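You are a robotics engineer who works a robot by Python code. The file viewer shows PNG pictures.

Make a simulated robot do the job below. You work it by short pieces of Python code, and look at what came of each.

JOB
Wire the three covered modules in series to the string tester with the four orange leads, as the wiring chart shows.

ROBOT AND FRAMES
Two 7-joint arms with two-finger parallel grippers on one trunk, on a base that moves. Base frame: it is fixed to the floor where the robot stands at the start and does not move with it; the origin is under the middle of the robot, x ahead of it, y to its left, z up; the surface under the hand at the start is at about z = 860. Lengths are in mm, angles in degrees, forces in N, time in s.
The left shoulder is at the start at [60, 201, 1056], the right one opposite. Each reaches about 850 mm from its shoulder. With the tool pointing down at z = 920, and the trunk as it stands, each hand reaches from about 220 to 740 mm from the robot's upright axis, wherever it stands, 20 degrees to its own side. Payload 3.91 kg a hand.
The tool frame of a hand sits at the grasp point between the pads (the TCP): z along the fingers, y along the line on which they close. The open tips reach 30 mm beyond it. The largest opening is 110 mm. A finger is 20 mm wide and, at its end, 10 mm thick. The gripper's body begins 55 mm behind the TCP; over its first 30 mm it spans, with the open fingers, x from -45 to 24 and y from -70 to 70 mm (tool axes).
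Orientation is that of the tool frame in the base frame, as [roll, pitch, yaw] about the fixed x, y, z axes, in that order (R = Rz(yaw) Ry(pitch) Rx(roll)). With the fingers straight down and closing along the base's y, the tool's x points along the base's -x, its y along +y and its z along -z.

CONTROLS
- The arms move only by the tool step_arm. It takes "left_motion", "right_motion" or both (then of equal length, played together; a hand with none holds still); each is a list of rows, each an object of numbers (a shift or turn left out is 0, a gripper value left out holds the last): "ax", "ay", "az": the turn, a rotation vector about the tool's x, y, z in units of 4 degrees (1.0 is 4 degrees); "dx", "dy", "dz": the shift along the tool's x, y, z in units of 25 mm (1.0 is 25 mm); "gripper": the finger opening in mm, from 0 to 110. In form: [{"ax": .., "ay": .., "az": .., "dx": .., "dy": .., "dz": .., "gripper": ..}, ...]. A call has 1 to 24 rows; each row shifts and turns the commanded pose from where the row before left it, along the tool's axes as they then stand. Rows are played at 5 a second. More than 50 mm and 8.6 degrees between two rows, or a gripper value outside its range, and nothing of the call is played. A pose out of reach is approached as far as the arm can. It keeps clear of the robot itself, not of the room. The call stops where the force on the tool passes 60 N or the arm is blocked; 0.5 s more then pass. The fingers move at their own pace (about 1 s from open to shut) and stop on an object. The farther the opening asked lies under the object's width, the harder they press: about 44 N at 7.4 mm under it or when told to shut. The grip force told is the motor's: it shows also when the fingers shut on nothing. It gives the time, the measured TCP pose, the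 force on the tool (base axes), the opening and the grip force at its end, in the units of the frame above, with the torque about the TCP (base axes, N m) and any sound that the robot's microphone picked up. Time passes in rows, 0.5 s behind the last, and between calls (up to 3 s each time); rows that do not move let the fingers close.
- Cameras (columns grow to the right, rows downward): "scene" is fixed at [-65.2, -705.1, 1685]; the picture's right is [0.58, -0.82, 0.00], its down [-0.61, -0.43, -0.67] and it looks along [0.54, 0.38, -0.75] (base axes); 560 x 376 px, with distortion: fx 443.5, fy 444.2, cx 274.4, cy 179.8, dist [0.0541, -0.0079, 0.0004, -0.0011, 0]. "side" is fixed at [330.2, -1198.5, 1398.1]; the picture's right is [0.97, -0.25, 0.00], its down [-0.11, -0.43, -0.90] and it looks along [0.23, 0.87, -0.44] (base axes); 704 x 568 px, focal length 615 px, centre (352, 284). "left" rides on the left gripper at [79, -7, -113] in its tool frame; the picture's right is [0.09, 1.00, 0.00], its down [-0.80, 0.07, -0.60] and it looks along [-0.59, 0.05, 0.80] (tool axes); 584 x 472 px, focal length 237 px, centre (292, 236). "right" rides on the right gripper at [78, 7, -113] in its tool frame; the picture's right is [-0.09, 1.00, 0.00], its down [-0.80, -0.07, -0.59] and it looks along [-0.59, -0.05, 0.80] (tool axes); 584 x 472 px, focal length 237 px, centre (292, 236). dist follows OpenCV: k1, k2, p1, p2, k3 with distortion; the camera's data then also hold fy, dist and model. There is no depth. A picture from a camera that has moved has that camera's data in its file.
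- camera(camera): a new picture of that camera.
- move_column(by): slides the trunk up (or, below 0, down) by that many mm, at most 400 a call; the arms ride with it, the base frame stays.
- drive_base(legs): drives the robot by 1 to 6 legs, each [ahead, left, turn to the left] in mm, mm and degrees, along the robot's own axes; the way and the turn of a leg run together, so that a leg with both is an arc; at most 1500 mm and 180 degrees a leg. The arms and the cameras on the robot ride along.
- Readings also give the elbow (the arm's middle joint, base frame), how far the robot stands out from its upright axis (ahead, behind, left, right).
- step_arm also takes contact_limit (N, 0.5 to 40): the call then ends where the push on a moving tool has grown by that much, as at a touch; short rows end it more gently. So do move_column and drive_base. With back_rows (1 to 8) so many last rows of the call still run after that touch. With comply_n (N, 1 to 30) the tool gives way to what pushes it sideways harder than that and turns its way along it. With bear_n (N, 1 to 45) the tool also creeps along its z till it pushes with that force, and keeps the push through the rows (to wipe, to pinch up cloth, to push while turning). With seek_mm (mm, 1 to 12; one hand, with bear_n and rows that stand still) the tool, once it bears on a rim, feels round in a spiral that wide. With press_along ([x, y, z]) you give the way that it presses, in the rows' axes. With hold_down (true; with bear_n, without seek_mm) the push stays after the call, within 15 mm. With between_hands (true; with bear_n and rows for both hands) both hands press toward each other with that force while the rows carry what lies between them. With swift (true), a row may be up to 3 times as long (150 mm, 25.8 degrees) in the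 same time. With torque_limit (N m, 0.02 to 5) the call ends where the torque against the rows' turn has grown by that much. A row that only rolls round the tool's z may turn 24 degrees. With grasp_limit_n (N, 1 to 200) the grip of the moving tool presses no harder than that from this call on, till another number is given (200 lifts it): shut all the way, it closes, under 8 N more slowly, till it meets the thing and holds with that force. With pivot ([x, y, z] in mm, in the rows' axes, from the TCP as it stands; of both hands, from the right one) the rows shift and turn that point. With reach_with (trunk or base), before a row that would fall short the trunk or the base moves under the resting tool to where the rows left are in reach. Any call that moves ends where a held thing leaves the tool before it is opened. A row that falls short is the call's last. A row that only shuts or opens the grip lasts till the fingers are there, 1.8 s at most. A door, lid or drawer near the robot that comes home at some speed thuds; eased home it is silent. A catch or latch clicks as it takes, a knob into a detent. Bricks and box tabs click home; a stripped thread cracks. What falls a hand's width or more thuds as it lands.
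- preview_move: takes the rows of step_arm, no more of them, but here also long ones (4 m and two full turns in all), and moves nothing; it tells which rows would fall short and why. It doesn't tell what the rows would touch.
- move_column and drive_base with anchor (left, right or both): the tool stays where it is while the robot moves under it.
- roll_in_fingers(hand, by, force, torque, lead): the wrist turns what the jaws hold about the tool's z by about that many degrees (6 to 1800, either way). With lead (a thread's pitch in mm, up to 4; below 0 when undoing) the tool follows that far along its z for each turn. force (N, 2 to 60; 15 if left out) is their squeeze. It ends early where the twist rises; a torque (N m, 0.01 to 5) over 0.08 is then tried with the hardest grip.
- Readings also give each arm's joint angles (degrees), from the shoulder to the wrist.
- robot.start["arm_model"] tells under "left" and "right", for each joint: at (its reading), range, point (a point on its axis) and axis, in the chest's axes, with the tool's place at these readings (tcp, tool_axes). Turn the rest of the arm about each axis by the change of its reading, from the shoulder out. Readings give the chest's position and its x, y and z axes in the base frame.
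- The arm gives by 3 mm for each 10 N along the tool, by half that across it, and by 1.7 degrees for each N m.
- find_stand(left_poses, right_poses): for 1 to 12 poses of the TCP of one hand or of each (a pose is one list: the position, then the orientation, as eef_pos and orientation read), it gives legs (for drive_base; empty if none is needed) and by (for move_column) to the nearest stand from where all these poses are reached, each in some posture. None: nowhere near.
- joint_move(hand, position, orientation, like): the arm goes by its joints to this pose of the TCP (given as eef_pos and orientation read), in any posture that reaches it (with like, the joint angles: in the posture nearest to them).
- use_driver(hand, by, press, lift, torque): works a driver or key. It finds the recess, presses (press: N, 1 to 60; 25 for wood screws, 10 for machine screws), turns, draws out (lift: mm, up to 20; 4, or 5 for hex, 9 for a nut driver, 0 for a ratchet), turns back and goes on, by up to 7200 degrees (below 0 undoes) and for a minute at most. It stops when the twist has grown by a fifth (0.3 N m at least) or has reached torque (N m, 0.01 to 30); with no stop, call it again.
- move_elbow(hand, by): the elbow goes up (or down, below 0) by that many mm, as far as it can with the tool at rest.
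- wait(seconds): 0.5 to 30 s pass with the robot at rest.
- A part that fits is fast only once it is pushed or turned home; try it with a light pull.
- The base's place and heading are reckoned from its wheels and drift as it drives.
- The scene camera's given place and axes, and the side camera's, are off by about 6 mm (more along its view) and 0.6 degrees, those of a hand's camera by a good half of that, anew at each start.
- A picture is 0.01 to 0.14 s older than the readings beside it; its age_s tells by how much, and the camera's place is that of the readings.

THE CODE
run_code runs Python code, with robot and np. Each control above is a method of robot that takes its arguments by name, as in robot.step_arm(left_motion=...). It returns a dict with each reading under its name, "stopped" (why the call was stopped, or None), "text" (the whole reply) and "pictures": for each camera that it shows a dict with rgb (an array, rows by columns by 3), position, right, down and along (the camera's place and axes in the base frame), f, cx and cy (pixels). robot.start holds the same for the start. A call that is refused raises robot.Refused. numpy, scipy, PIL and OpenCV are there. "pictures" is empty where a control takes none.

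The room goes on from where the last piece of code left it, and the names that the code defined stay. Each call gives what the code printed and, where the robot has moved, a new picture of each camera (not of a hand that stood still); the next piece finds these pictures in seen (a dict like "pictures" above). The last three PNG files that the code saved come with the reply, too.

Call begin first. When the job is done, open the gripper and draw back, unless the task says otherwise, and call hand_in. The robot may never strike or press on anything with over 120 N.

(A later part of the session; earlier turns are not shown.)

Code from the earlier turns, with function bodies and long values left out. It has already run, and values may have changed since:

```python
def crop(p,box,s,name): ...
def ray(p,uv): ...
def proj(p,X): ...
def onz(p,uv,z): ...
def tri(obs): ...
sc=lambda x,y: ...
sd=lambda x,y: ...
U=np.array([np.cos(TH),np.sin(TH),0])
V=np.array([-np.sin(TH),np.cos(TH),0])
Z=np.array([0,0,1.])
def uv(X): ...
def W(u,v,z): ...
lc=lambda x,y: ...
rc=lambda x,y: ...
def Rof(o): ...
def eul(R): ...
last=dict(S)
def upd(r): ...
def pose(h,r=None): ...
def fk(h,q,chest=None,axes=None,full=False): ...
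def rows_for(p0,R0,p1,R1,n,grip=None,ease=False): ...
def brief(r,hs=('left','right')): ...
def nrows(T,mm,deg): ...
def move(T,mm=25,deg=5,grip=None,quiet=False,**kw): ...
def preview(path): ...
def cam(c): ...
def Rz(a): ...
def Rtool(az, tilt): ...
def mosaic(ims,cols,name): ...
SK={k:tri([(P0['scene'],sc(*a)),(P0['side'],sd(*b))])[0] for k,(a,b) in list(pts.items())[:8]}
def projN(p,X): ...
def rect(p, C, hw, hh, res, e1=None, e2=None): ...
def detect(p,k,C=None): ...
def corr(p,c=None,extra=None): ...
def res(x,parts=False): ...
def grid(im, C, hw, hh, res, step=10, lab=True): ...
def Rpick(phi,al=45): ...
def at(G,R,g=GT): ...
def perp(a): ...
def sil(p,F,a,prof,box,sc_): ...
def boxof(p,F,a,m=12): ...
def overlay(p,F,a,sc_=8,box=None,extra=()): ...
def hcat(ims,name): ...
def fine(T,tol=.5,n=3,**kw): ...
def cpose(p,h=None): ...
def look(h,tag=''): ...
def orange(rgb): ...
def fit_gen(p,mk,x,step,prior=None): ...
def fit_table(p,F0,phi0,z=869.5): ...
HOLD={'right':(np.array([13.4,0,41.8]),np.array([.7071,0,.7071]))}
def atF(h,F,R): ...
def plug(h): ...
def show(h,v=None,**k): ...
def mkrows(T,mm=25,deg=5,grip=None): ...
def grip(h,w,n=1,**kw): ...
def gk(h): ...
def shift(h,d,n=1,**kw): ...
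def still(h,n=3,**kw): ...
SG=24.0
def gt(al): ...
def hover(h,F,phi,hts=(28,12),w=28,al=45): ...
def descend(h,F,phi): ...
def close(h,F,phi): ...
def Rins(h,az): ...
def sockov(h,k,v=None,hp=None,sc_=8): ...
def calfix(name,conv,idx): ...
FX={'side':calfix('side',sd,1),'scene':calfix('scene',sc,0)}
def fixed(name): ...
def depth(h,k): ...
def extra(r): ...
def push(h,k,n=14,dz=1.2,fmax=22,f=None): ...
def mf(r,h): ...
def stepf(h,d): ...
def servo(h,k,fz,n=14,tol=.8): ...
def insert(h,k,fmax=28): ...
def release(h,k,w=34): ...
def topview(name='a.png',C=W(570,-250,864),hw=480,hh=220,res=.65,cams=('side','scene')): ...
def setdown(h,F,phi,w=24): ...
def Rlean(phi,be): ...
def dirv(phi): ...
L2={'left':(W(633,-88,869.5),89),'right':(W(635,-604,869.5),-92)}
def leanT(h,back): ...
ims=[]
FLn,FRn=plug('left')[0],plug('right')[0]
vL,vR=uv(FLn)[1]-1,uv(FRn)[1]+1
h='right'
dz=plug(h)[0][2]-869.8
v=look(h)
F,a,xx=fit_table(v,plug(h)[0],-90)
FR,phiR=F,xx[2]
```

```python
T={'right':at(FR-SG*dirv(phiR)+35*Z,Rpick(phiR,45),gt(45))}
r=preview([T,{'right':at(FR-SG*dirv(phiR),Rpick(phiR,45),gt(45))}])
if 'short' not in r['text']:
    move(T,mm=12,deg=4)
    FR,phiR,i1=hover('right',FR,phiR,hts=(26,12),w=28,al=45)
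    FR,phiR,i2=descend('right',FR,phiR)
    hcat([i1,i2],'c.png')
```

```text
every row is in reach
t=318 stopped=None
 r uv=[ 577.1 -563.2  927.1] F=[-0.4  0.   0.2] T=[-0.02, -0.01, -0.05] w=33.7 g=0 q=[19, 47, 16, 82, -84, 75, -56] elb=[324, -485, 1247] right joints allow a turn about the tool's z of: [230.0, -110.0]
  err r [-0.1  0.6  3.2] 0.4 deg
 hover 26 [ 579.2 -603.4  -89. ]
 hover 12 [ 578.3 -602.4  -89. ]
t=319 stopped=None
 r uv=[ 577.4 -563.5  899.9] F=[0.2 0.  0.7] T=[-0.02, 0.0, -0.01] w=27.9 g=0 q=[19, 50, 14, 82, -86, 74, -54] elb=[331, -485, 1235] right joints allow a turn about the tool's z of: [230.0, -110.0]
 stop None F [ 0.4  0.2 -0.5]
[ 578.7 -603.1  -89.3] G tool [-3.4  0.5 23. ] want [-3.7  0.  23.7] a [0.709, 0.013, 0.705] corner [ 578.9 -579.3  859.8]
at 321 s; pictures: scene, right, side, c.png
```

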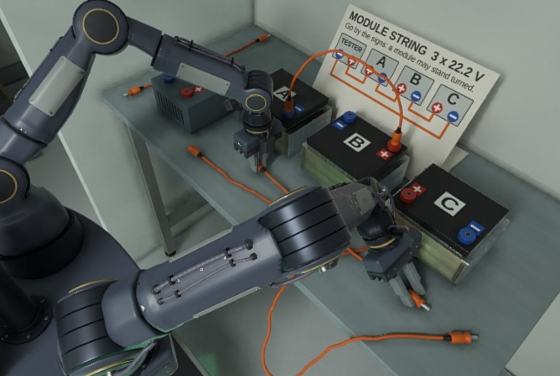

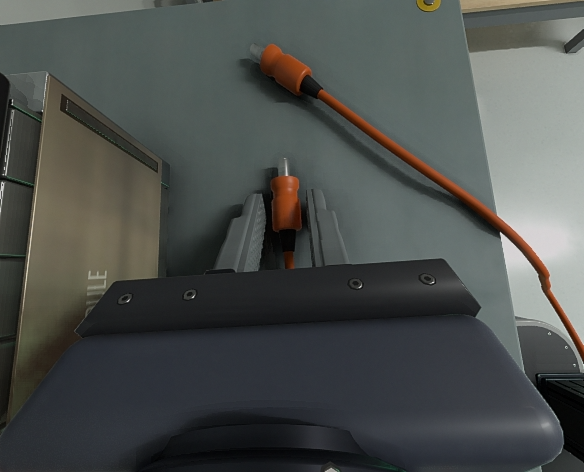

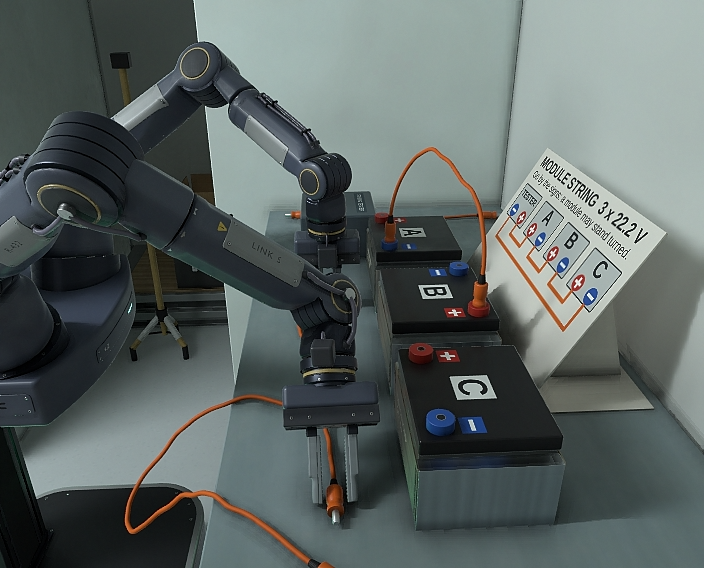

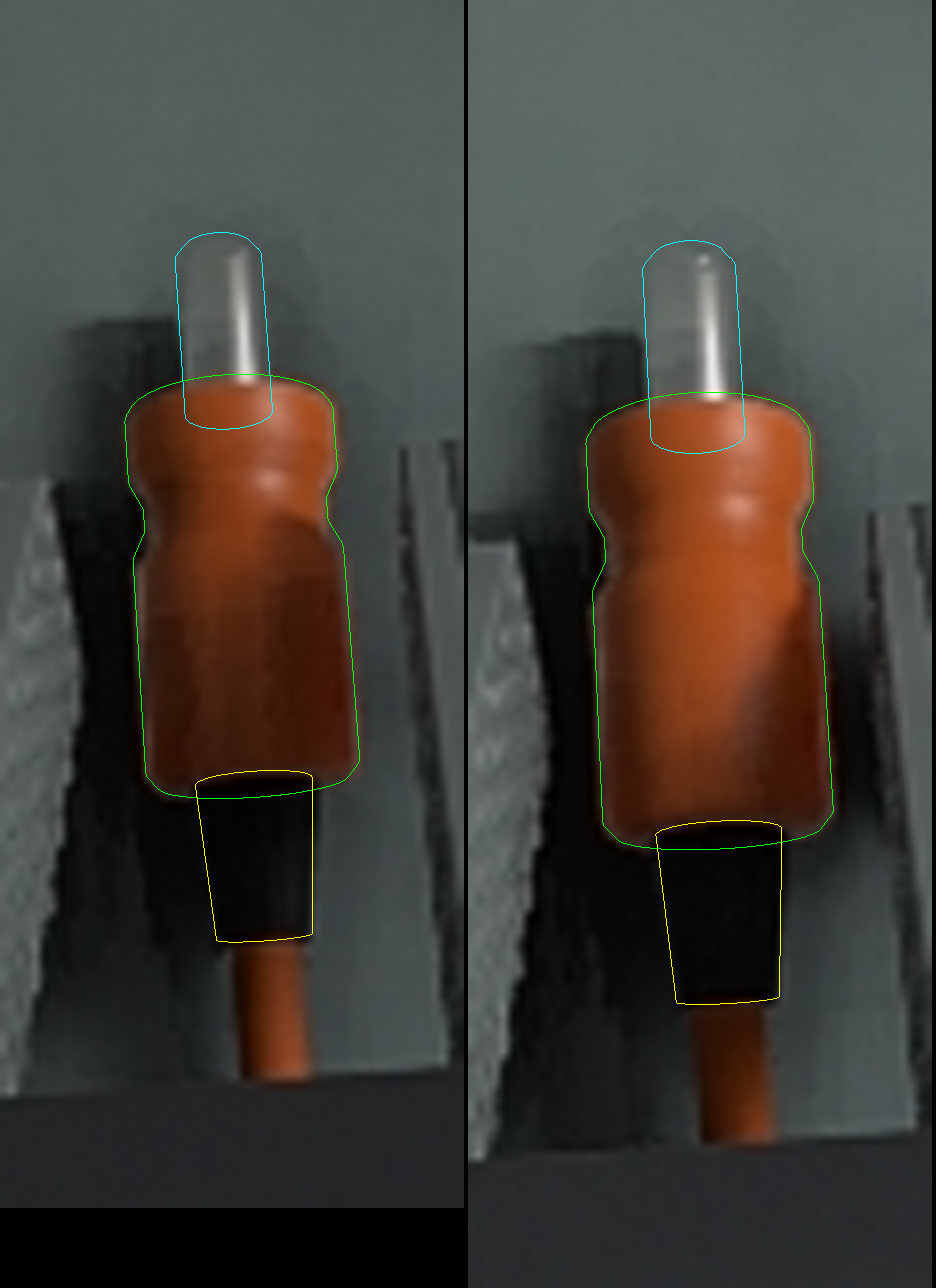

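```python
h='left';look(h);dz=plug(h)[0][2]-869.8
shift(h,-dz*Z,n=4,contact_limit=3);grip(h,40,2);v=look(h);FL,a,xx=fit_table(v,plug(h)[0],90);phiL=xx[2];print(xx)
shift(h,30*Z,n=3)
ims=close('right',FR,phiR)
move({'right':atF('right',W(578,-572,912),Rtool(90,0))},mm=10,deg=4)
v=look('left');FL,a,xx=fit_table(v,FL,phiL);phiL=xx[2];print(xx);ims.append(overlay(v,FL,a))
T={'left':at(FL-SG*dirv(phiL)+35*Z,Rpick(phiL,45),gt(45))}
r=preview([T,{'left':at(FL-SG*dirv(phiL),Rpick(phiL,45),gt(45))}])
if 'short' not in r['text']:
    move(T,mm=12,deg=4)
    FL,phiL,i1=hover('left',FL,phiL,hts=(26,12),w=28,al=45);ims.append(i1)
hcat(ims,'c.png')
```

```text
[577.2 -92.9  89.5]
 grip 17.1 44.1 [-0.6 -0.   0.1]
 F tool [13.5  2.2 40. ] [13.3  0.1 39. ] [0.71, 0.004, 0.704]
 lift 17.1 44.0
 lift 17.1 44.3
t=332 stopped=None
 r uv=[ 578.8 -559.6  952.6] F=[ 0.3  0.1 -0.5] T=[-0.02, 0.0, -0.02] w=17.1 g=44 q=[39, 44, 36, 66, -45, 76, -91] elb=[274, -553, 1235] right joints allow a turn about the tool's z of: [310.0, -90.0]
  err r [ 0.7 -1.   1.1] 0.3 deg
[577.4 -93.9  89. ]
every row is in reach
t=334 stopped=None
 l uv=[ 577.3 -133.4  923.4] F=[-0.5 -0.  -0.2] T=[0.02, -0.02, 0.01] w=39.8 g=0 q=[-34, 78, 1, 48, -51, 100, -43] elb=[362, -76, 1188] left joints allow a turn about the tool's z of: [130.0, -230.0]
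  err l [ 0.6 -1.4 -0.5] 0.1 deg
 hover 26 [578.5 -91.9  88.9]
 hover 12 [577.8 -91.9  88.8]
t=336 stopped=None
 l uv=[ 577.3 -130.5  900.9] F=[-0.2 -0.4 -0.2] T=[-0.01, 0.01, 0.01] w=28.0 g=0 q=[-33, 79, 1, 49, -51, 97, -42] elb=[368, -79, 1182] left joints allow a turn about the tool's z of: [130.0, -250.0]
at 336 s; pictures: scene, right, left, side, c.png
```

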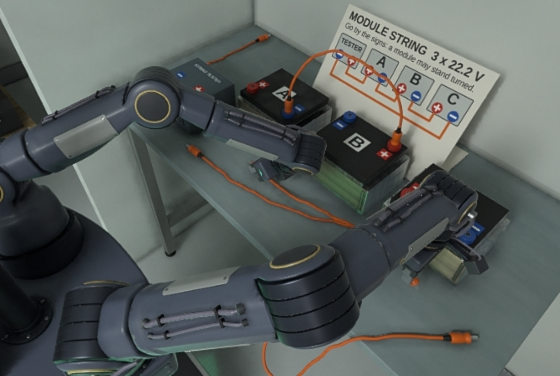

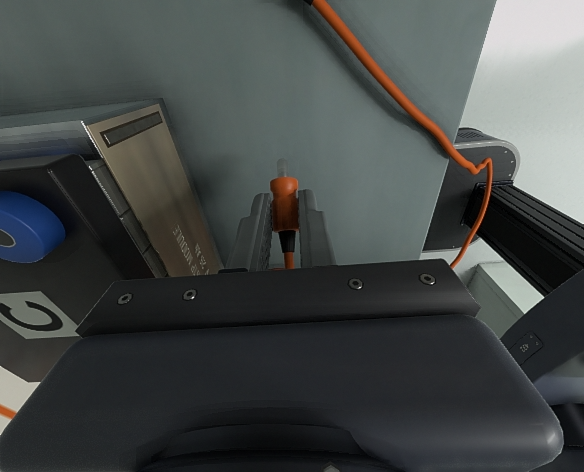

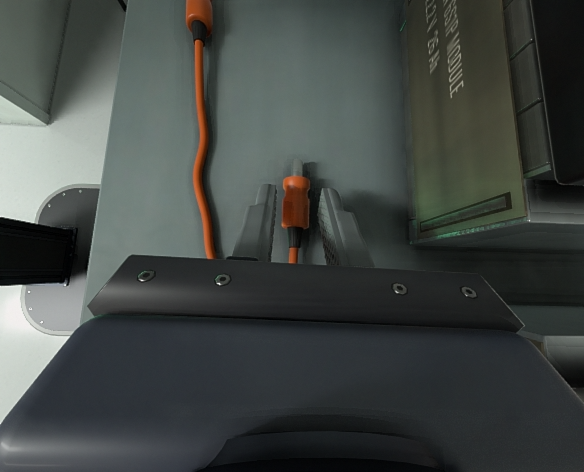

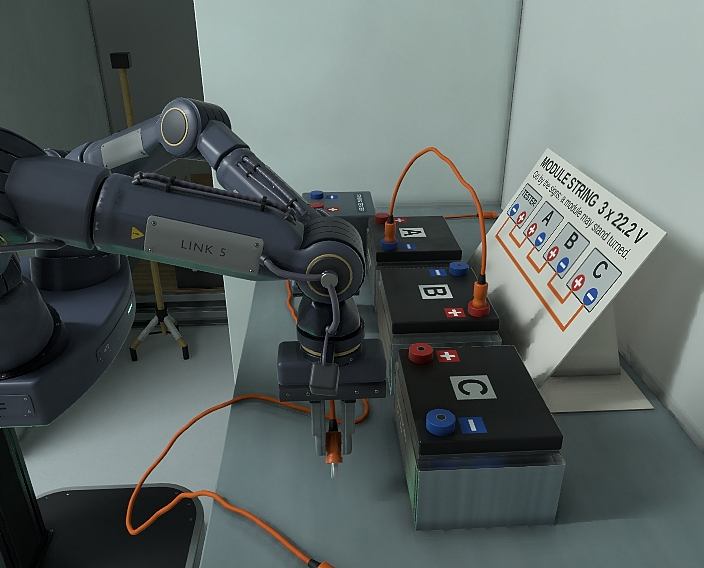

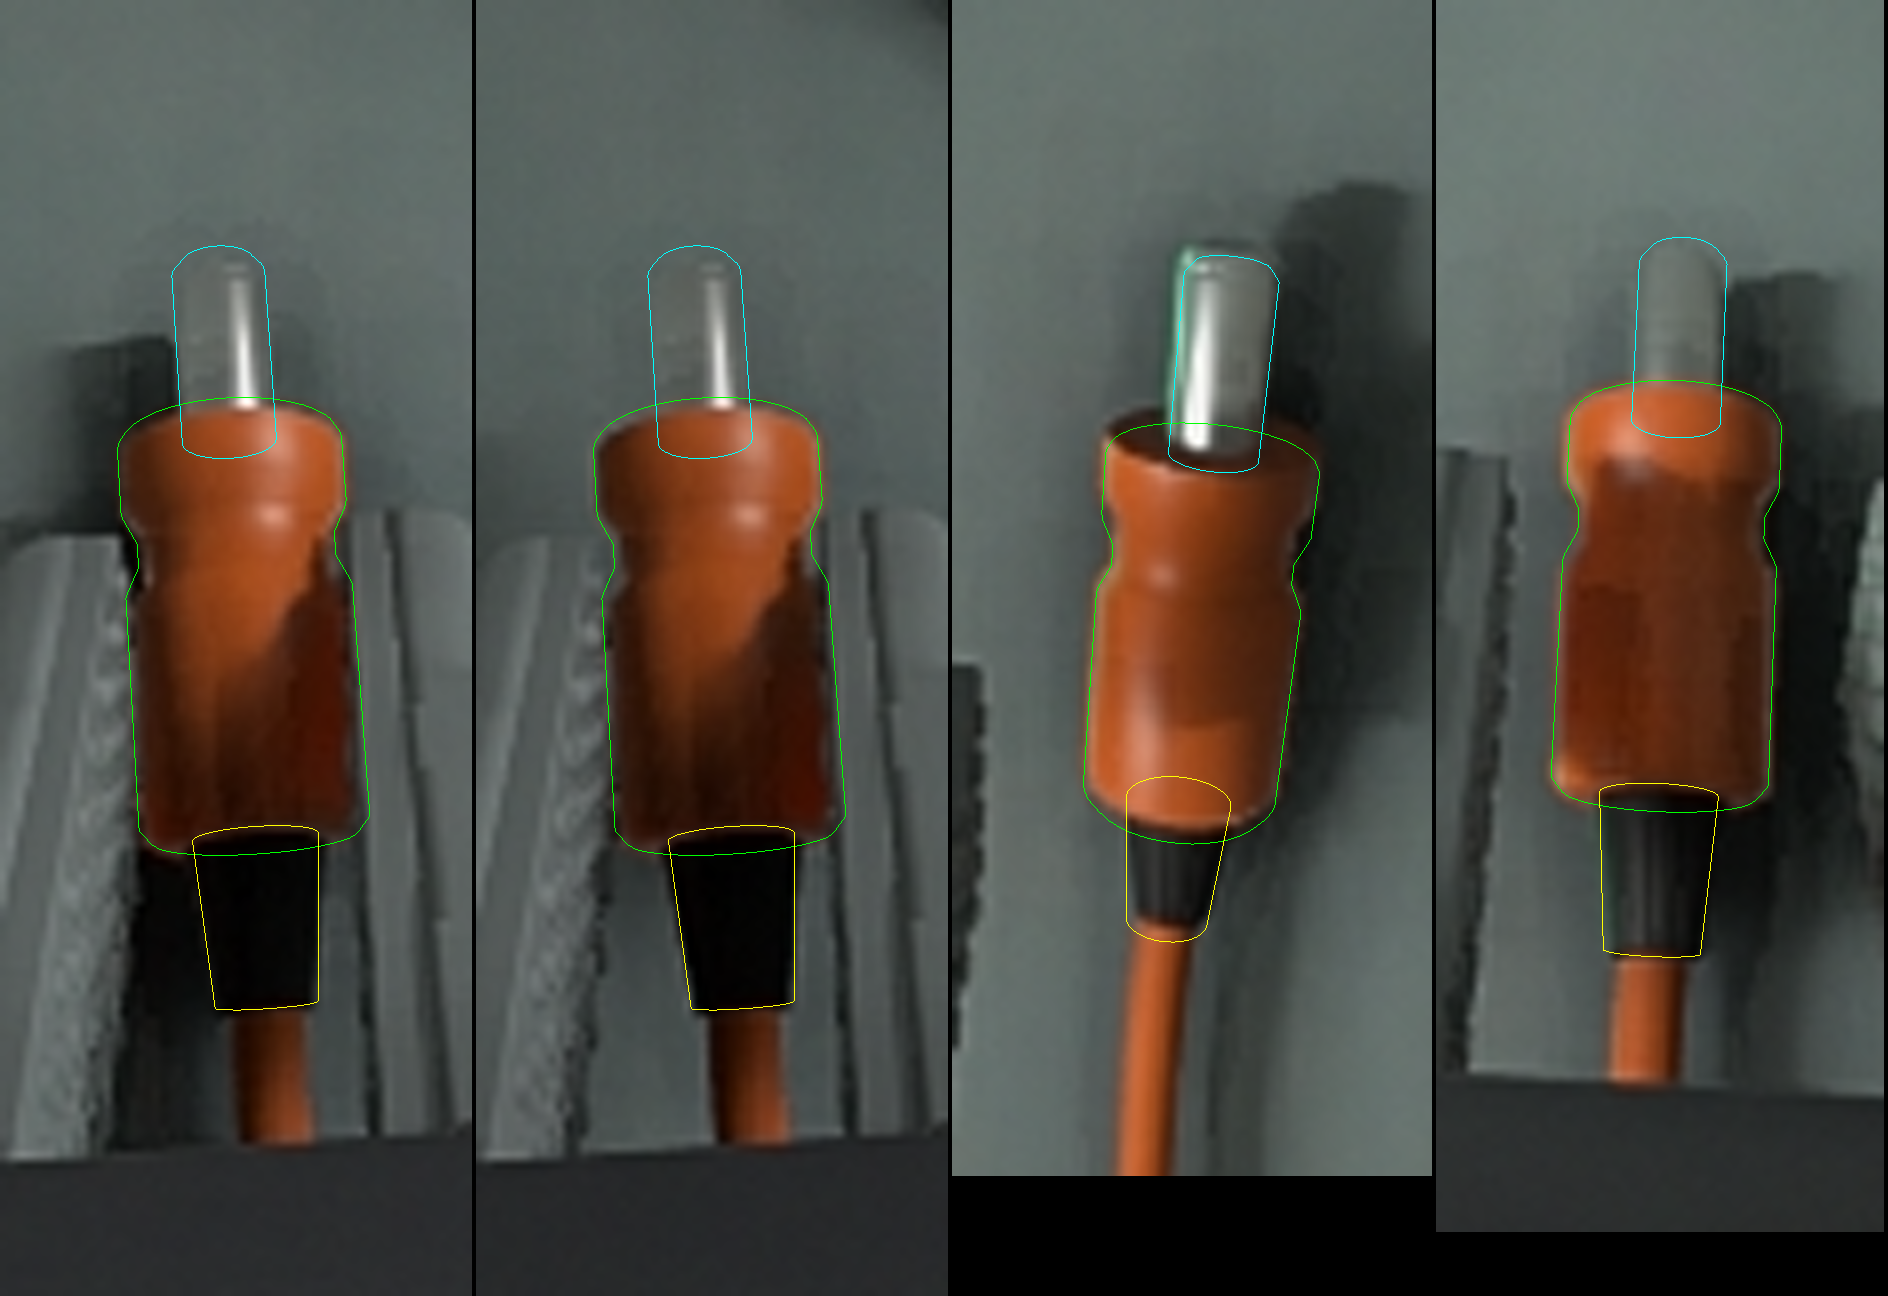

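```python
FL,phiL,i2=descend('left',FL,phiL)
ims=[i2]+close('left',FL,phiL)
move({'left':atF('left',W(570,-125,935),Rtool(-90,0)),'right':atF('right',W(570,-550,935),Rtool(90,0))},mm=12,deg=4)
T1={'left':atF('left',W(560,-150,1020),Rtool(-80,22)),'right':atF('right',W(560,-490,1020),Rtool(65,22))}
T2={'left':atF('left',W(560,-170,1080),Rins('left',-75)),'right':atF('right',W(570,-440,1080),Rins('right',35))}
r=preview([T1,T2])
if 'short' not in r['text']:
    move(T1,mm=15,deg=4);move(T2,mm=15,deg=4)
    ims+=[show('left'),show('right')]
hcat(ims,'a.png')
def pl(T): return list(map(float,T[0]))+list(map(float,eul(T[1])))
r=robot.find_stand(left_poses=[pl(atF('left',SK['B-']+z*Z,Rins('left',-90))) for z in(-15,50,215)],right_poses=[pl(atF('right',SK['C+']+z*Z,Rins('right',25))) for z in(-15,50,215)]);print(r['text'])
```

```text
stop None F [0.3 0.3 0.1]
[577.7 -92.   89.1] G tool [-4.1  0.3 24.2] want [-3.7  0.  23.7] a [0.71, -0.004, 0.704] corner [ 577.  -116.1  861.2]
 grip 17.5 43.9 [ 0.3 -0.4 -0.6]
 F tool [12.9  0.2 41.3] [13.6 -0.  41.6] [0.709, 0.0, 0.706]
 lift 17.5 43.9
 lift 17.5 44.0
t=345 stopped=None
 l uv=[ 570.  -138.9  975.1] F=[0.5 0.9 0. ] T=[-0.01, 0.04, 0.01] w=17.5 g=44 q=[-16, 54, 19, 69, -34, 73, -46] elb=[353, 68, 1273]
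 r uv=[ 568.4 -537.6  975.4] F=[-0.2 -0.2 -0.1] T=[-0.01, 0.0, -0.02] w=17.1 g=44 q=[38, 40, 36, 70, -44, 77, -88] elb=[263, -544, 1254] left joints allow a turn about the tool's z of: [140.0, -270.0] right joints allow a turn about the tool's z of: [280.0, -90.0]
  err l [-0.  -0.7 -1.4] 0.1 deg
  err r [-1.6 -1.   0.9] 0.2 deg
every row is in reach
t=348 stopped=None
 l uv=[ 559.3 -146.4 1065. ] F=[-0.7  0.7 -0.9] T=[0.0, 0.04, 0.0] w=17.5 g=44 q=[-8, 41, 28, 75, -20, 64, -44] elb=[312, 129, 1306]
 r uv=[ 560.  -492.6 1061.7] F=[-0.7 -0.2 -0.4] T=[0.0, 0.03, -0.03] w=17.1 g=44 q=[45, 32, 44, 71, -21, 77, -71] elb=[216, -545, 1286] left joints allow a turn about the tool's z of: [150.0, -260.0] right joints allow a turn about the tool's z of: [260.0, -120.0]
  err l [-0.2  0.4  1.6] 0.2 deg
  err r [ 1.  -0.4  0. ] 0.3 deg
t=350 stopped=None
 l uv=[ 555.5 -151.6 1119.1] F=[ 0.2 -0.6  0.5] T=[0.03, 0.01, 0.01] w=17.5 g=44 q=[7, 34, 39, 85, -4, 47, -51] elb=[281, 188, 1309]
 r uv=[ 554.1 -448.1 1117.9] F=[-0.2  0.8  0.3] T=[0.01, -0.01, 0.01] w=17.1 g=44 q=[62, 14, 52, 93, 7, 44, -59] elb=[129, -511, 1338] left joints allow a turn about the tool's z of: [150.0, -250.0] right joints allow a turn about the tool's z of: [240.0, -160.0]
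  err l [ 0.6 -1.   0.5] 0.5 deg
  err r [-0.7  2.5  0.5] 0.2 deg
legs: [[150.0, -75.0, 0.0], [0.0, 0.0, -15.0]]
by: 0.0
at 350 s; pictures: scene, right, left, side
```

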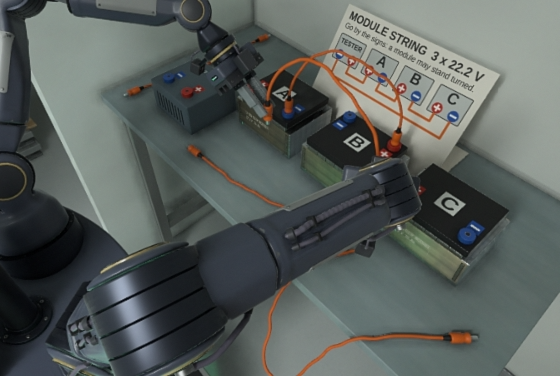

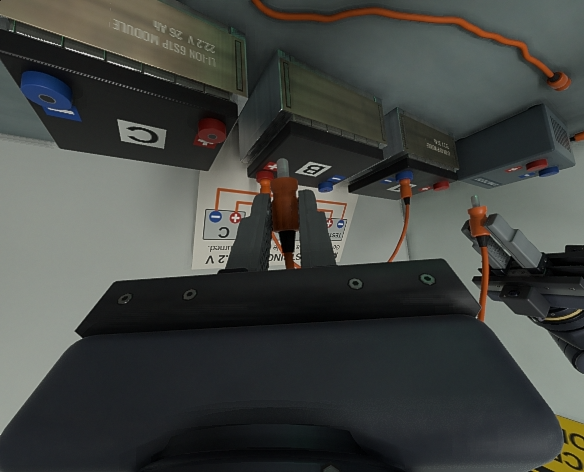

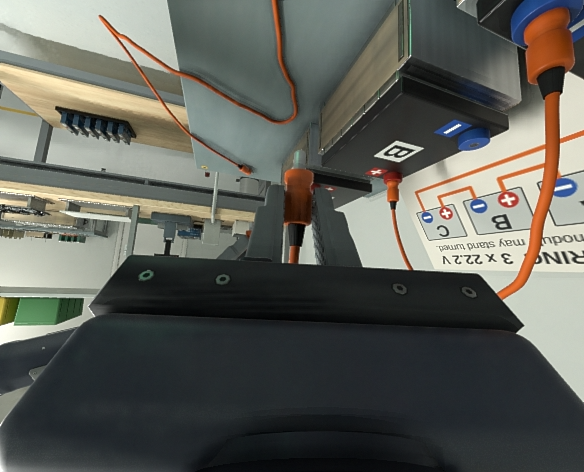

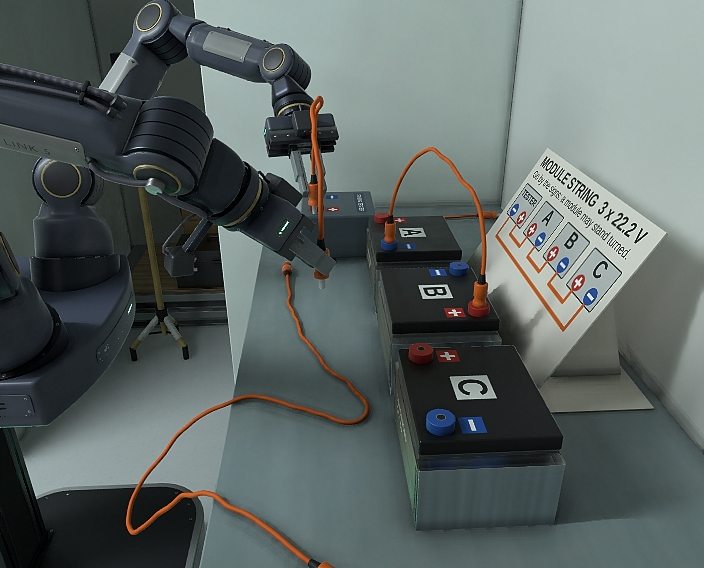

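```python
vs=fixed('side');vc=fixed('scene');vl=look('left');vr=look('right')
X,e=tri([(vs,(133,531)),(vl,(102,17))]);print('loop tip',uv(X),e)
for px in [(126,515),(140,480),(165,445),(200,412)]:
    o,d=ray(vs,px);print([uv(o+d*t) for t in(800,900,1000,1100)])
# first arch: intersect with its vertical plane
n=np.cross(SK['B+']-SK['A-'],Z);n/=np.linalg.norm(n)
for v,pxs in((vs,[(393,200),(402,168),(418,152),(430,149),(445,157),(470,187),(482,225)]),(vc,[(294,78),(310,58),(335,50),(365,60),(395,85)])):
    print([np.round(uv((lambda o,d:o+d*((SK['A-']-o)@n)/(d@n))(*ray(v,p_)))).astype(int).tolist() for p_ in pxs])
o,d=ray(vs,(134,300));print('chest front',[uv(o+d*t) for t in(1000,1100,1200,1300)])
o,d=ray(vs,(204,520));print('base front',[uv(o+d*t) for t in(1400,1500,1600,1700)])
print(last['chest position'],last['trunk travel left (down, up)'])
hcat([show('left',vl),show('right',vr),overlay(vr,*plug('left'),12),overlay(vs,*plug('right'),10)],'b.png')
```

```text
loop tip [ 295.9 -477.4  725.4] [6.6 6.6]
[array([ 337.1, -567.3,  845.5]), array([ 307.6, -500.9,  776.7]), array([ 278.2, -434.5,  708. ]), array([ 248.7, -368.1,  639.3])]
[array([ 349.5, -538. ,  869.9]), array([ 321.6, -467.9,  804.2]), array([ 293.6, -397.9,  738.6]), array([ 265.7, -327.8,  672.9])]
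[array([ 375.2, -506.8,  894.4]), array([ 350.5, -432.9,  831.7]), array([ 325.8, -358.9,  769.1]), array([ 301.1, -284.9,  706.5])]
[array([ 414.7, -476.1,  918.1]), array([ 395. , -398.4,  858.4]), array([ 375.2, -320.6,  798.8]), array([ 355.4, -242.8,  739.1])]
[[693, -109, 1064], [704, -135, 1125], [721, -178, 1162], [734, -209, 1174], [749, -246, 1171], [774, -306, 1145], [786, -337, 1102]]
[[694, -112, 1085], [707, -144, 1146], [727, -193, 1179], [752, -253, 1174], [778, -317, 1135]]
chest front [array([ 281.2, -247.1,  959.3]), array([ 252. , -161.9,  915.7]), array([222.9, -76.8, 872.1]), array([193.7,   8.4, 828.5])]
base front [array([ 309.6, -155.2,  394.8]), array([290.8, -87.8, 323.3]), array([272. , -20.4, 251.9]), array([253.2,  46.9, 180.4])]
[5.2, -133.6, 1055.9] [-501.0, 89.0]
at 350 s; pictures: b.png
```

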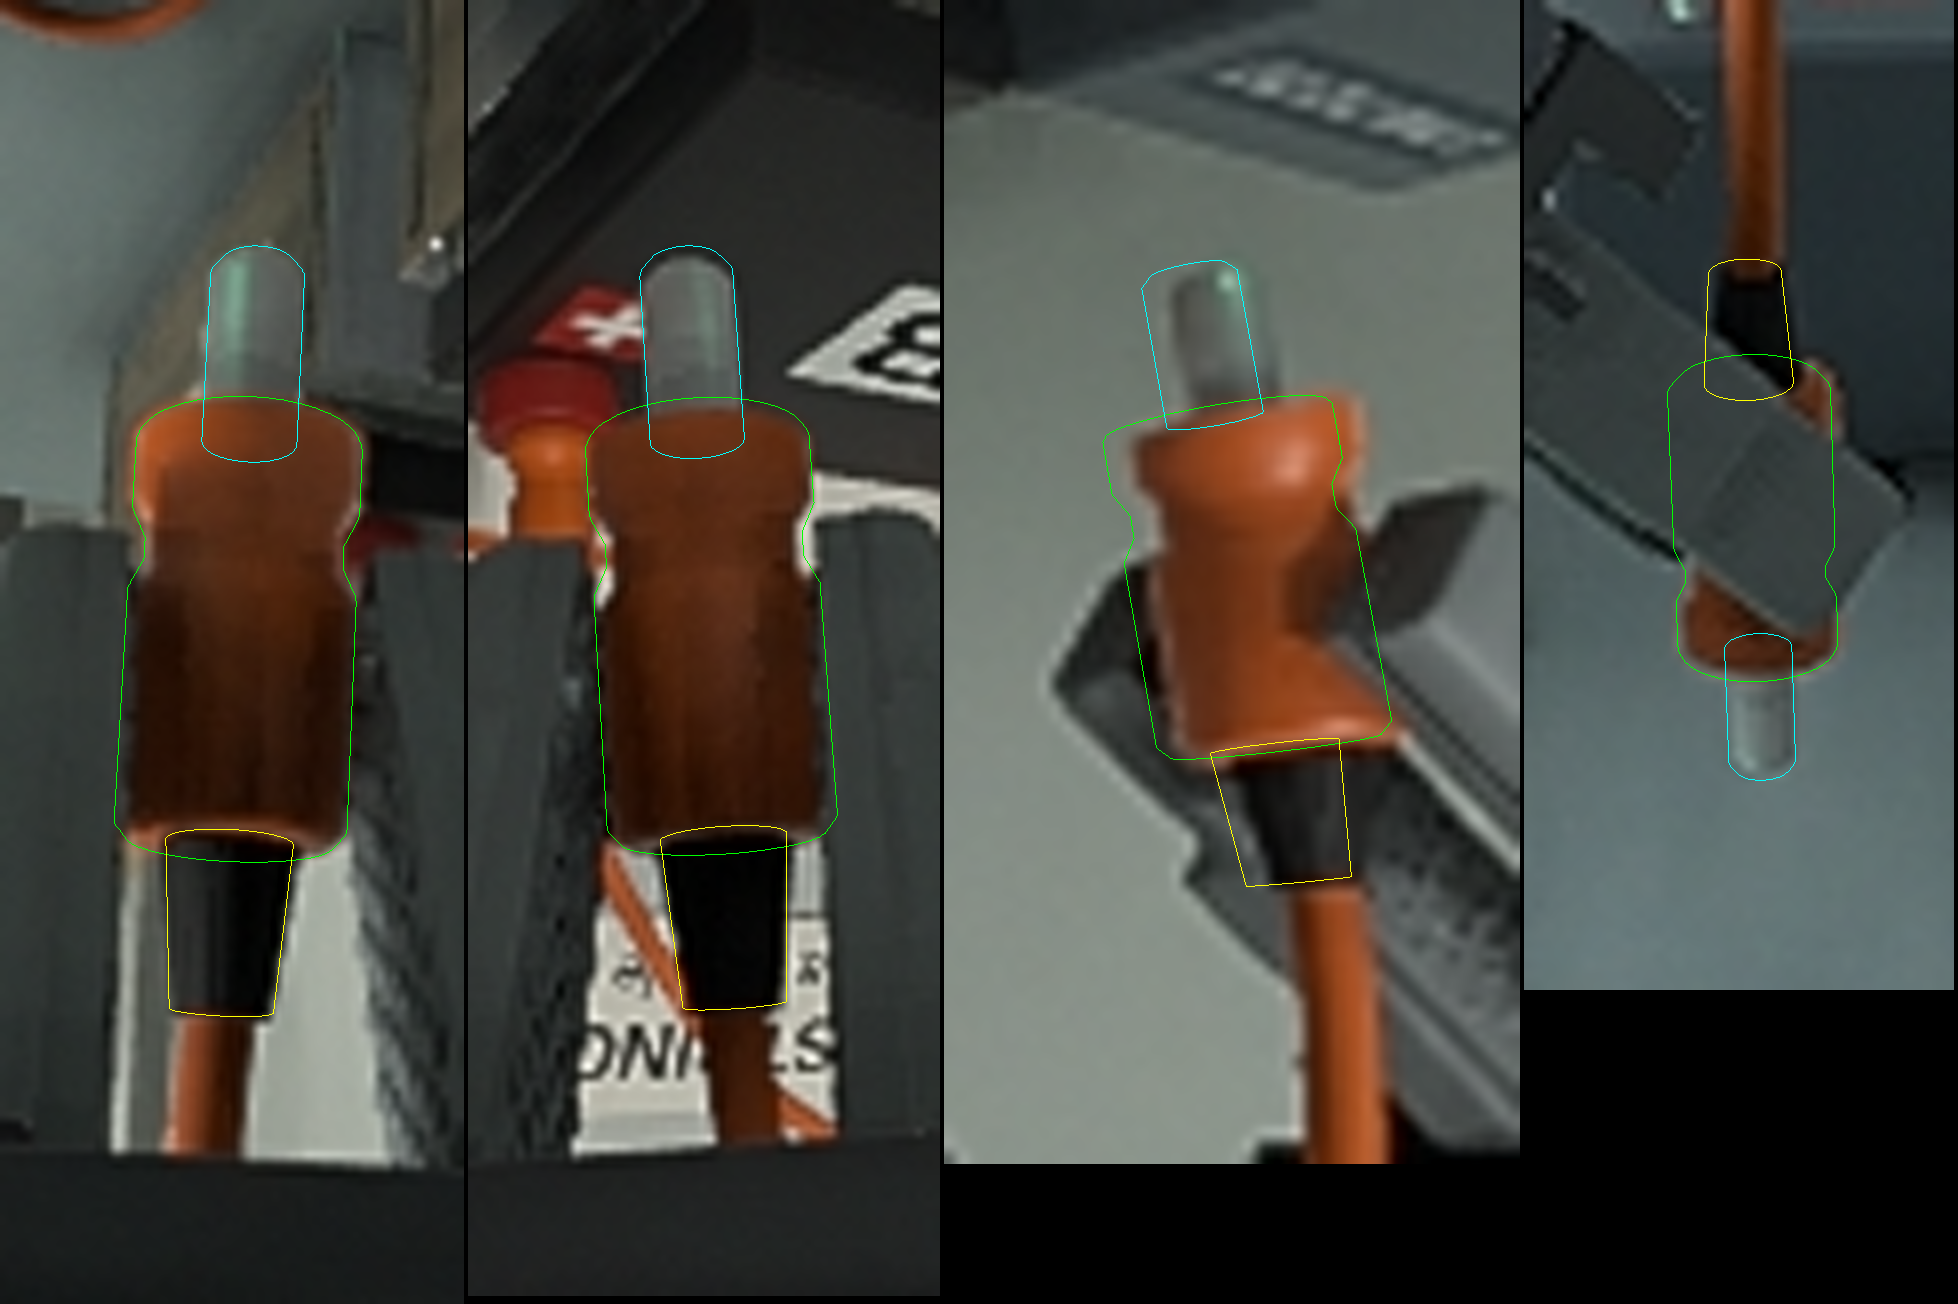

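```python
r=upd(robot.move_column(by=80));brief(r)
r=upd(robot.drive_base(legs=[[140,-90,0],[0,0,-10]],anchor='both'));brief(r);print(r['robot x, y, heading'],uv(r['chest position']),r['stands out'])
```

```text
t=351 stopped=None
 l uv=[ 555.4 -150.6 1197.5] F=[-0.8  1.  -0.4] T=[0.06, -0.04, 0.01] w=17.5 g=44 q=[7, 35, 40, 85, -5, 47, -50] elb=[285, 187, 1392]
 r uv=[ 556.2 -449.4 1196.3] F=[-0.4 -0.2  0.1] T=[0.02, -0.02, 0.02] w=17.1 g=44 q=[63, 15, 54, 93, 6, 44, -58] elb=[129, -518, 1421]
t=358 stopped=None
 l uv=[ 555.2 -147.5 1198.7] F=[0.1 0.  0. ] T=[-0.02, -0.03, -0.01] w=17.5 g=44 q=[45, -10, 42, 120, 36, 55, -89] elb=[236, 51, 1462]
 r uv=[ 555.3 -445.9 1196.5] F=[-0.3 -0.8 -0.5] T=[-0.05, 0.0, -0.01] w=17.1 g=44 q=[71, -14, 64, 118, 43, 45, -80] elb=[161, -459, 1474]
[122.1, -250.1, -21.8] [ 169.3 -217.9 1137. ] [452.0, 287.0, 335.0, 327.0]
at 358 s; pictures: scene, right, left, side
```

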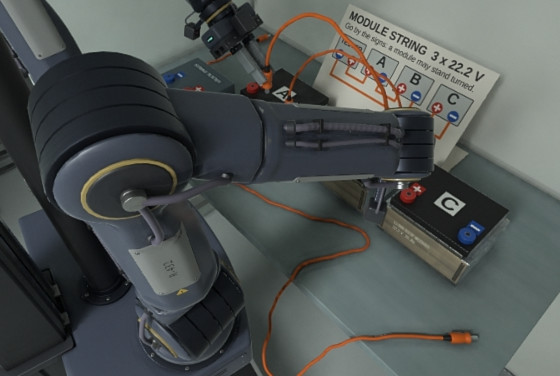

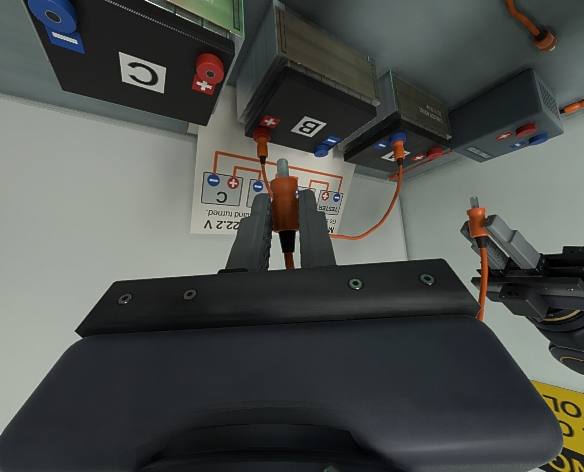

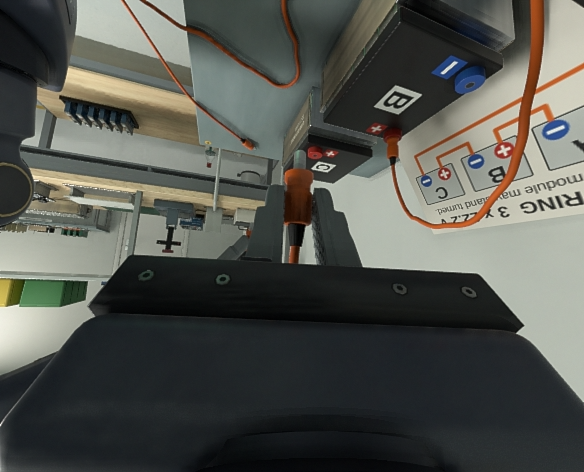

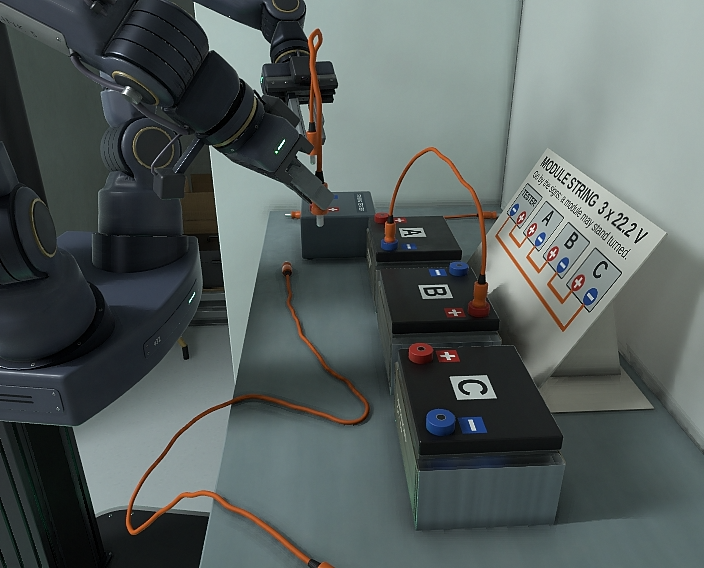

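```python
def TT(zl,zr=None,du=0):
    zr=zl if zr is None else zr
    return {'left':atF('left',SK['B-']+zl*Z+du*U,Rins('left',-90)),'right':atF('right',SK['C+']+zr*Z,Rins('right',20))}
T1={'left':atF('left',W(590,-170,1218),Rins('left',-75)),'right':atF('right',W(600,-440,1200),Rins('right',28))}
r=preview([T1,TT(232,205,6),TT(130,130,6),TT(30),TT(-15)])
if 'short' not in r['text']:
    move(T1,mm=15,deg=4);move(TT(232,205,6),mm=15,deg=4)
    vl=look('left');vr=look('right')
    for v in(vl,vr):
        for k in('B-','C+','C-','A+'):
            d=detect(v,k)
            if d: print(v['hand'],k,uv(d['X']-SK[k]),'%.2f'%d['score'])
```

```text
every row is in reach
t=360 stopped=None
 l uv=[ 585.  -152.5 1256.4] F=[-0.3  0.4 -0.6] T=[0.0, -0.05, 0.0] w=17.5 g=45 q=[44, -7, 46, 107, 30, 62, -77] elb=[249, 62, 1460]
 r uv=[ 585.  -449.8 1239.8] F=[-0.4  0.1  0. ] T=[0.01, 0.04, 0.0] w=17.1 g=44 q=[76, -18, 70, 111, 41, 46, -68] elb=[167, -434, 1475] left joints allow a turn about the tool's z of: [90.0, -280.0] right joints allow a turn about the tool's z of: [260.0, -120.0]
  err l [ 0.1 -2.  -0.2] 0.3 deg
  err r [ 1.3 -1.1  2.4] 0.3 deg
t=363 stopped=None
 l uv=[ 794.  -188.8 1256.5] F=[-0.  -0.8 -0.5] T=[-0.02, 0.01, 0.0] w=17.5 g=44 q=[15, 44, 43, 48, -7, 82, -66] elb=[506, 72, 1342]
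 r uv=[ 673.1 -462.9 1227.2] F=[-0.5 -1.1 -0.4] T=[-0.05, 0.05, 0.01] w=17.1 g=44 q=[113, -25, 103, 99, 47, 43, -63] elb=[254, -417, 1470] left joints allow a turn about the tool's z of: [120.0, -250.0] right joints allow a turn about the tool's z of: [250.0, -120.0]
  err l [-1.4  2.2 -0.7] 0.3 deg
  err r [ 0.4 -1.1 -1.7] 0.5 deg
left C+ [-15.3  13.3   0. ] 0.17
left C- [ 15.  -10.8   0. ] 0.16
right B- [0.5 2.8 0. ] 0.56
at 363 s; pictures: scene, right, left, side
```

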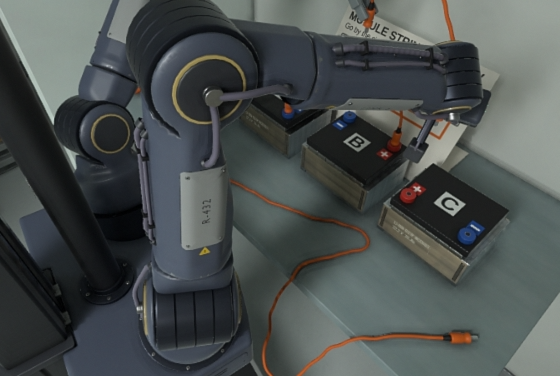

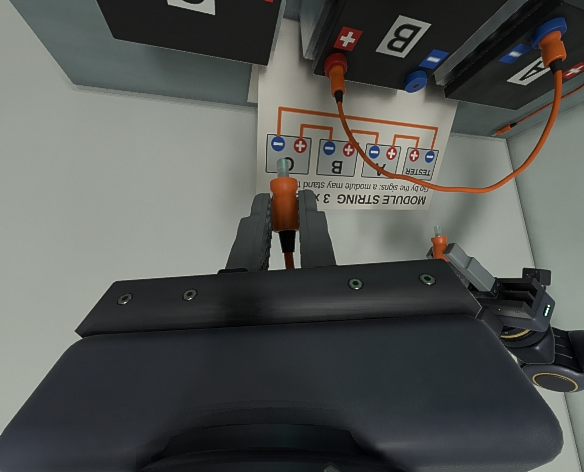

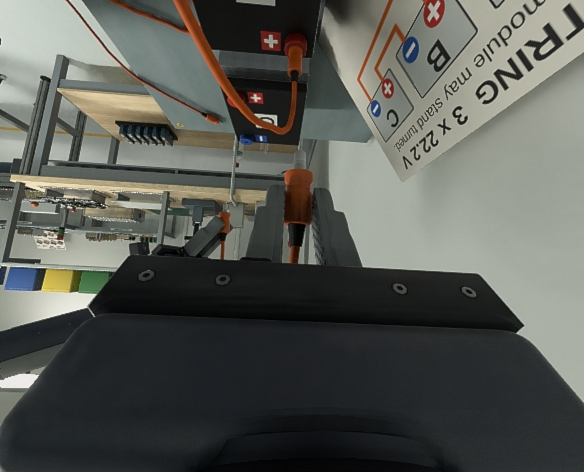

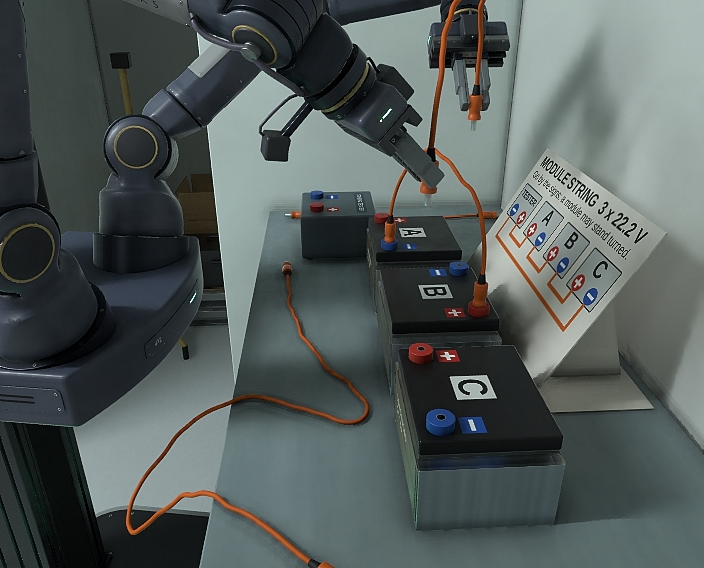

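```python
r=move(TT(130,120,10),mm=12,contact_limit=5)
s1=cam('side')['rgb']
if not r['stopped']: r=move(TT(42,42,3),mm=10,contact_limit=5)
vl=look('left');vr=look('right');vs=fixed('side')
for v in(vl,vr):
    for k in('B-','C+','C-','A+'):
        d=detect(v,k)
        if d: print(v['hand'],k,uv(d['X']-SK[k]),'%.2f'%d['score'])
hcat([s1[:400,300:600],vs['rgb'][:400,300:600]],'a.png')
```

```text
t=368 stopped=None
 l uv=[ 800.5 -190.1 1154.8] F=[ 1.  -0.5  0.1] T=[0.02, -0.02, -0.03] w=17.5 g=44 q=[22, 48, 42, 61, -7, 69, -73] elb=[520, 92, 1319]
 r uv=[ 672.  -461.3 1144.4] F=[-0.3  0.3 -0.4] T=[0.0, -0.01, 0.0] w=17.1 g=44 q=[123, -30, 112, 108, 67, 34, -85] elb=[291, -408, 1463] left joints allow a turn about the tool's z of: [120.0, -270.0] right joints allow a turn about the tool's z of: [260.0, -90.0]
  err l [ 1.1  0.9 -0.4] 0.3 deg
  err r [-0.6  0.6  0.5] 0.3 deg
t=372 stopped=None
 l uv=[ 793.  -189.9 1067.1] F=[-0.1  0.3 -0.7] T=[-0.01, -0.04, 0.01] w=17.5 g=44 q=[26, 53, 42, 70, -9, 58, -77] elb=[531, 109, 1287]
 r uv=[ 674.3 -461.5 1065.8] F=[ 0.6 -0.1 -0.5] T=[-0.02, -0.02, 0.0] w=17.1 g=44 q=[129, -46, 109, 113, 97, 44, -110] elb=[366, -356, 1422] left joints allow a turn about the tool's z of: [120.0, -280.0] right joints allow a turn about the tool's z of: [280.0, -60.0]
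  err l [ 0.6  1.1 -0.1] 0.2 deg
  err r [ 1.7  0.4 -0.1] 0.1 deg
left B- [2. 6. 0.] 0.81
left C+ [-15.   14.8   0. ] 0.20
left C- [-15.3  15.    0. ] 0.17
right B- [-1.3  1.3  0. ] 0.28
right C+ [0.8 3.  0. ] 0.77
right C- [1.  3.8 0. ] 0.77
at 372 s; pictures: scene, right, left, side, a.png
```

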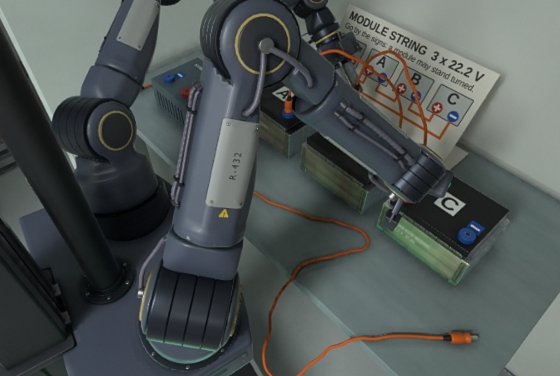

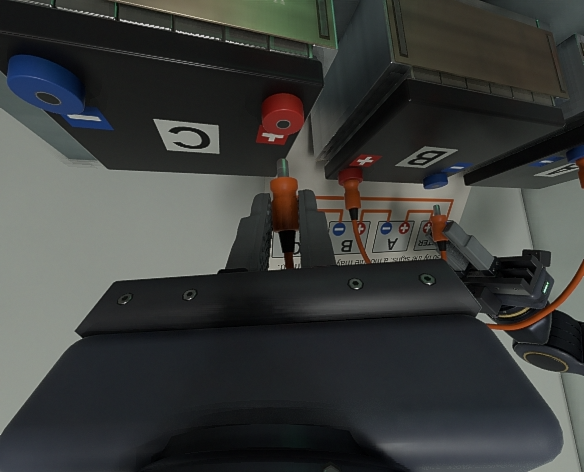

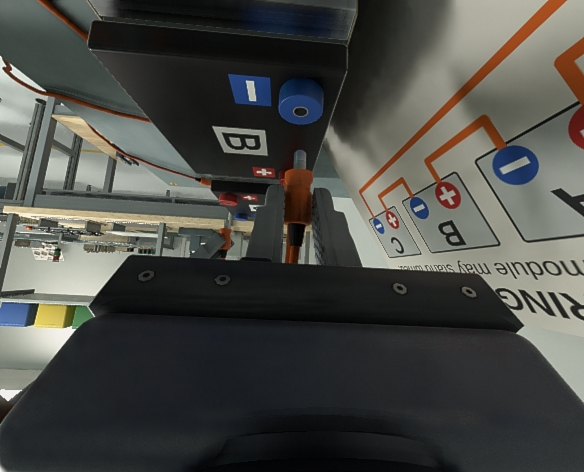

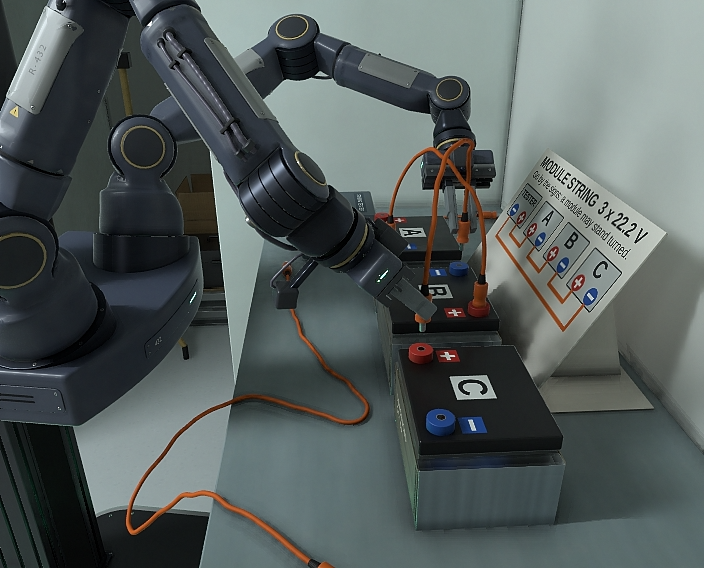

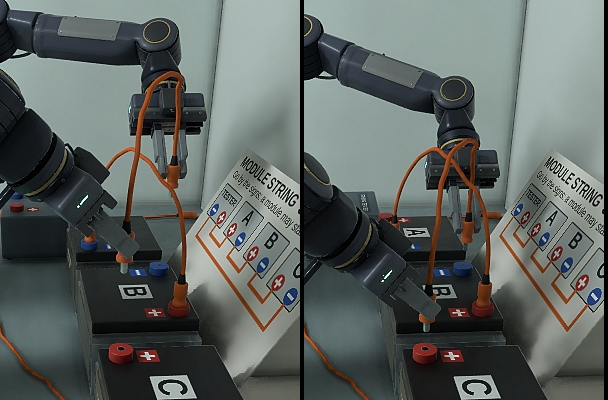

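```python
SK0={k:SK[k].copy() for k in SK};DR=np.zeros(6)
def setdrift(du,dv,dth=0,about=None):
    global DRT
    about=W(690,-200,0) if about is None else about
    Rd=Rz(dth);t=about-Rd@about+du*U+dv*V;DRT=(Rd,t)
    for k in SK0: SK[k]=Rd@SK0[k]+t
def fixed(name):
    q=corr(dict(cam(name)),FX[name]);Rd,t=DRT
    q['position']=Rd@q['position']+t
    for a in('right','down','along'): q[a]=Rd@q[a]
    return q
setdrift(1.3,3.3)
move(TT(22,22,0),mm=6,contact_limit=5)
vl=look('left');vr=look('right');vs=fixed('side')
for h,k,v in(('left','B-',vl),('right','C+',vr)):
    d=detect(v,k);F,a=plug(h);print(k,'seen-map',uv(d['X']-SK[k]),'hole-tip',uv(d['X']-F-15*a))
hcat([sockov('left','B-',vl,sc_=7),sockov('right','B-',vr,'left',12),sockov('right','B-',vs,'left',12),sockov('right','C+',vr,sc_=7),sockov('right','C+',vs,'right',10)],'b.png')
```

```text
t=373 stopped=None
 l uv=[ 790.2 -188.8 1047.7] F=[ 0.4 -0.1 -0.5] T=[0.02, 0.04, -0.01] w=17.5 g=44 q=[28, 54, 42, 72, -9, 56, -79] elb=[531, 112, 1283]
 r uv=[ 673.2 -458.5 1045.6] F=[ 0.1 -0.4 -1.4] T=[-0.04, 0.02, -0.01] w=17.1 g=44 q=[129, -54, 106, 114, 105, 50, -113] elb=[386, -326, 1397] left joints allow a turn about the tool's z of: [110.0, -280.0] right joints allow a turn about the tool's z of: [280.0, -70.0]
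  err l [-0.5 -1.   0.5] 0.2 deg
  err r [-0.8  0.1 -0.3] 0.3 deg
B- seen-map [0. 0. 0.] hole-tip [ 0.7  1.1 -7.6]
C+ seen-map [0.8 0.  0. ] hole-tip [ 1.1 -0.2 -7.2]
at 373 s; pictures: scene, right, left, side
```

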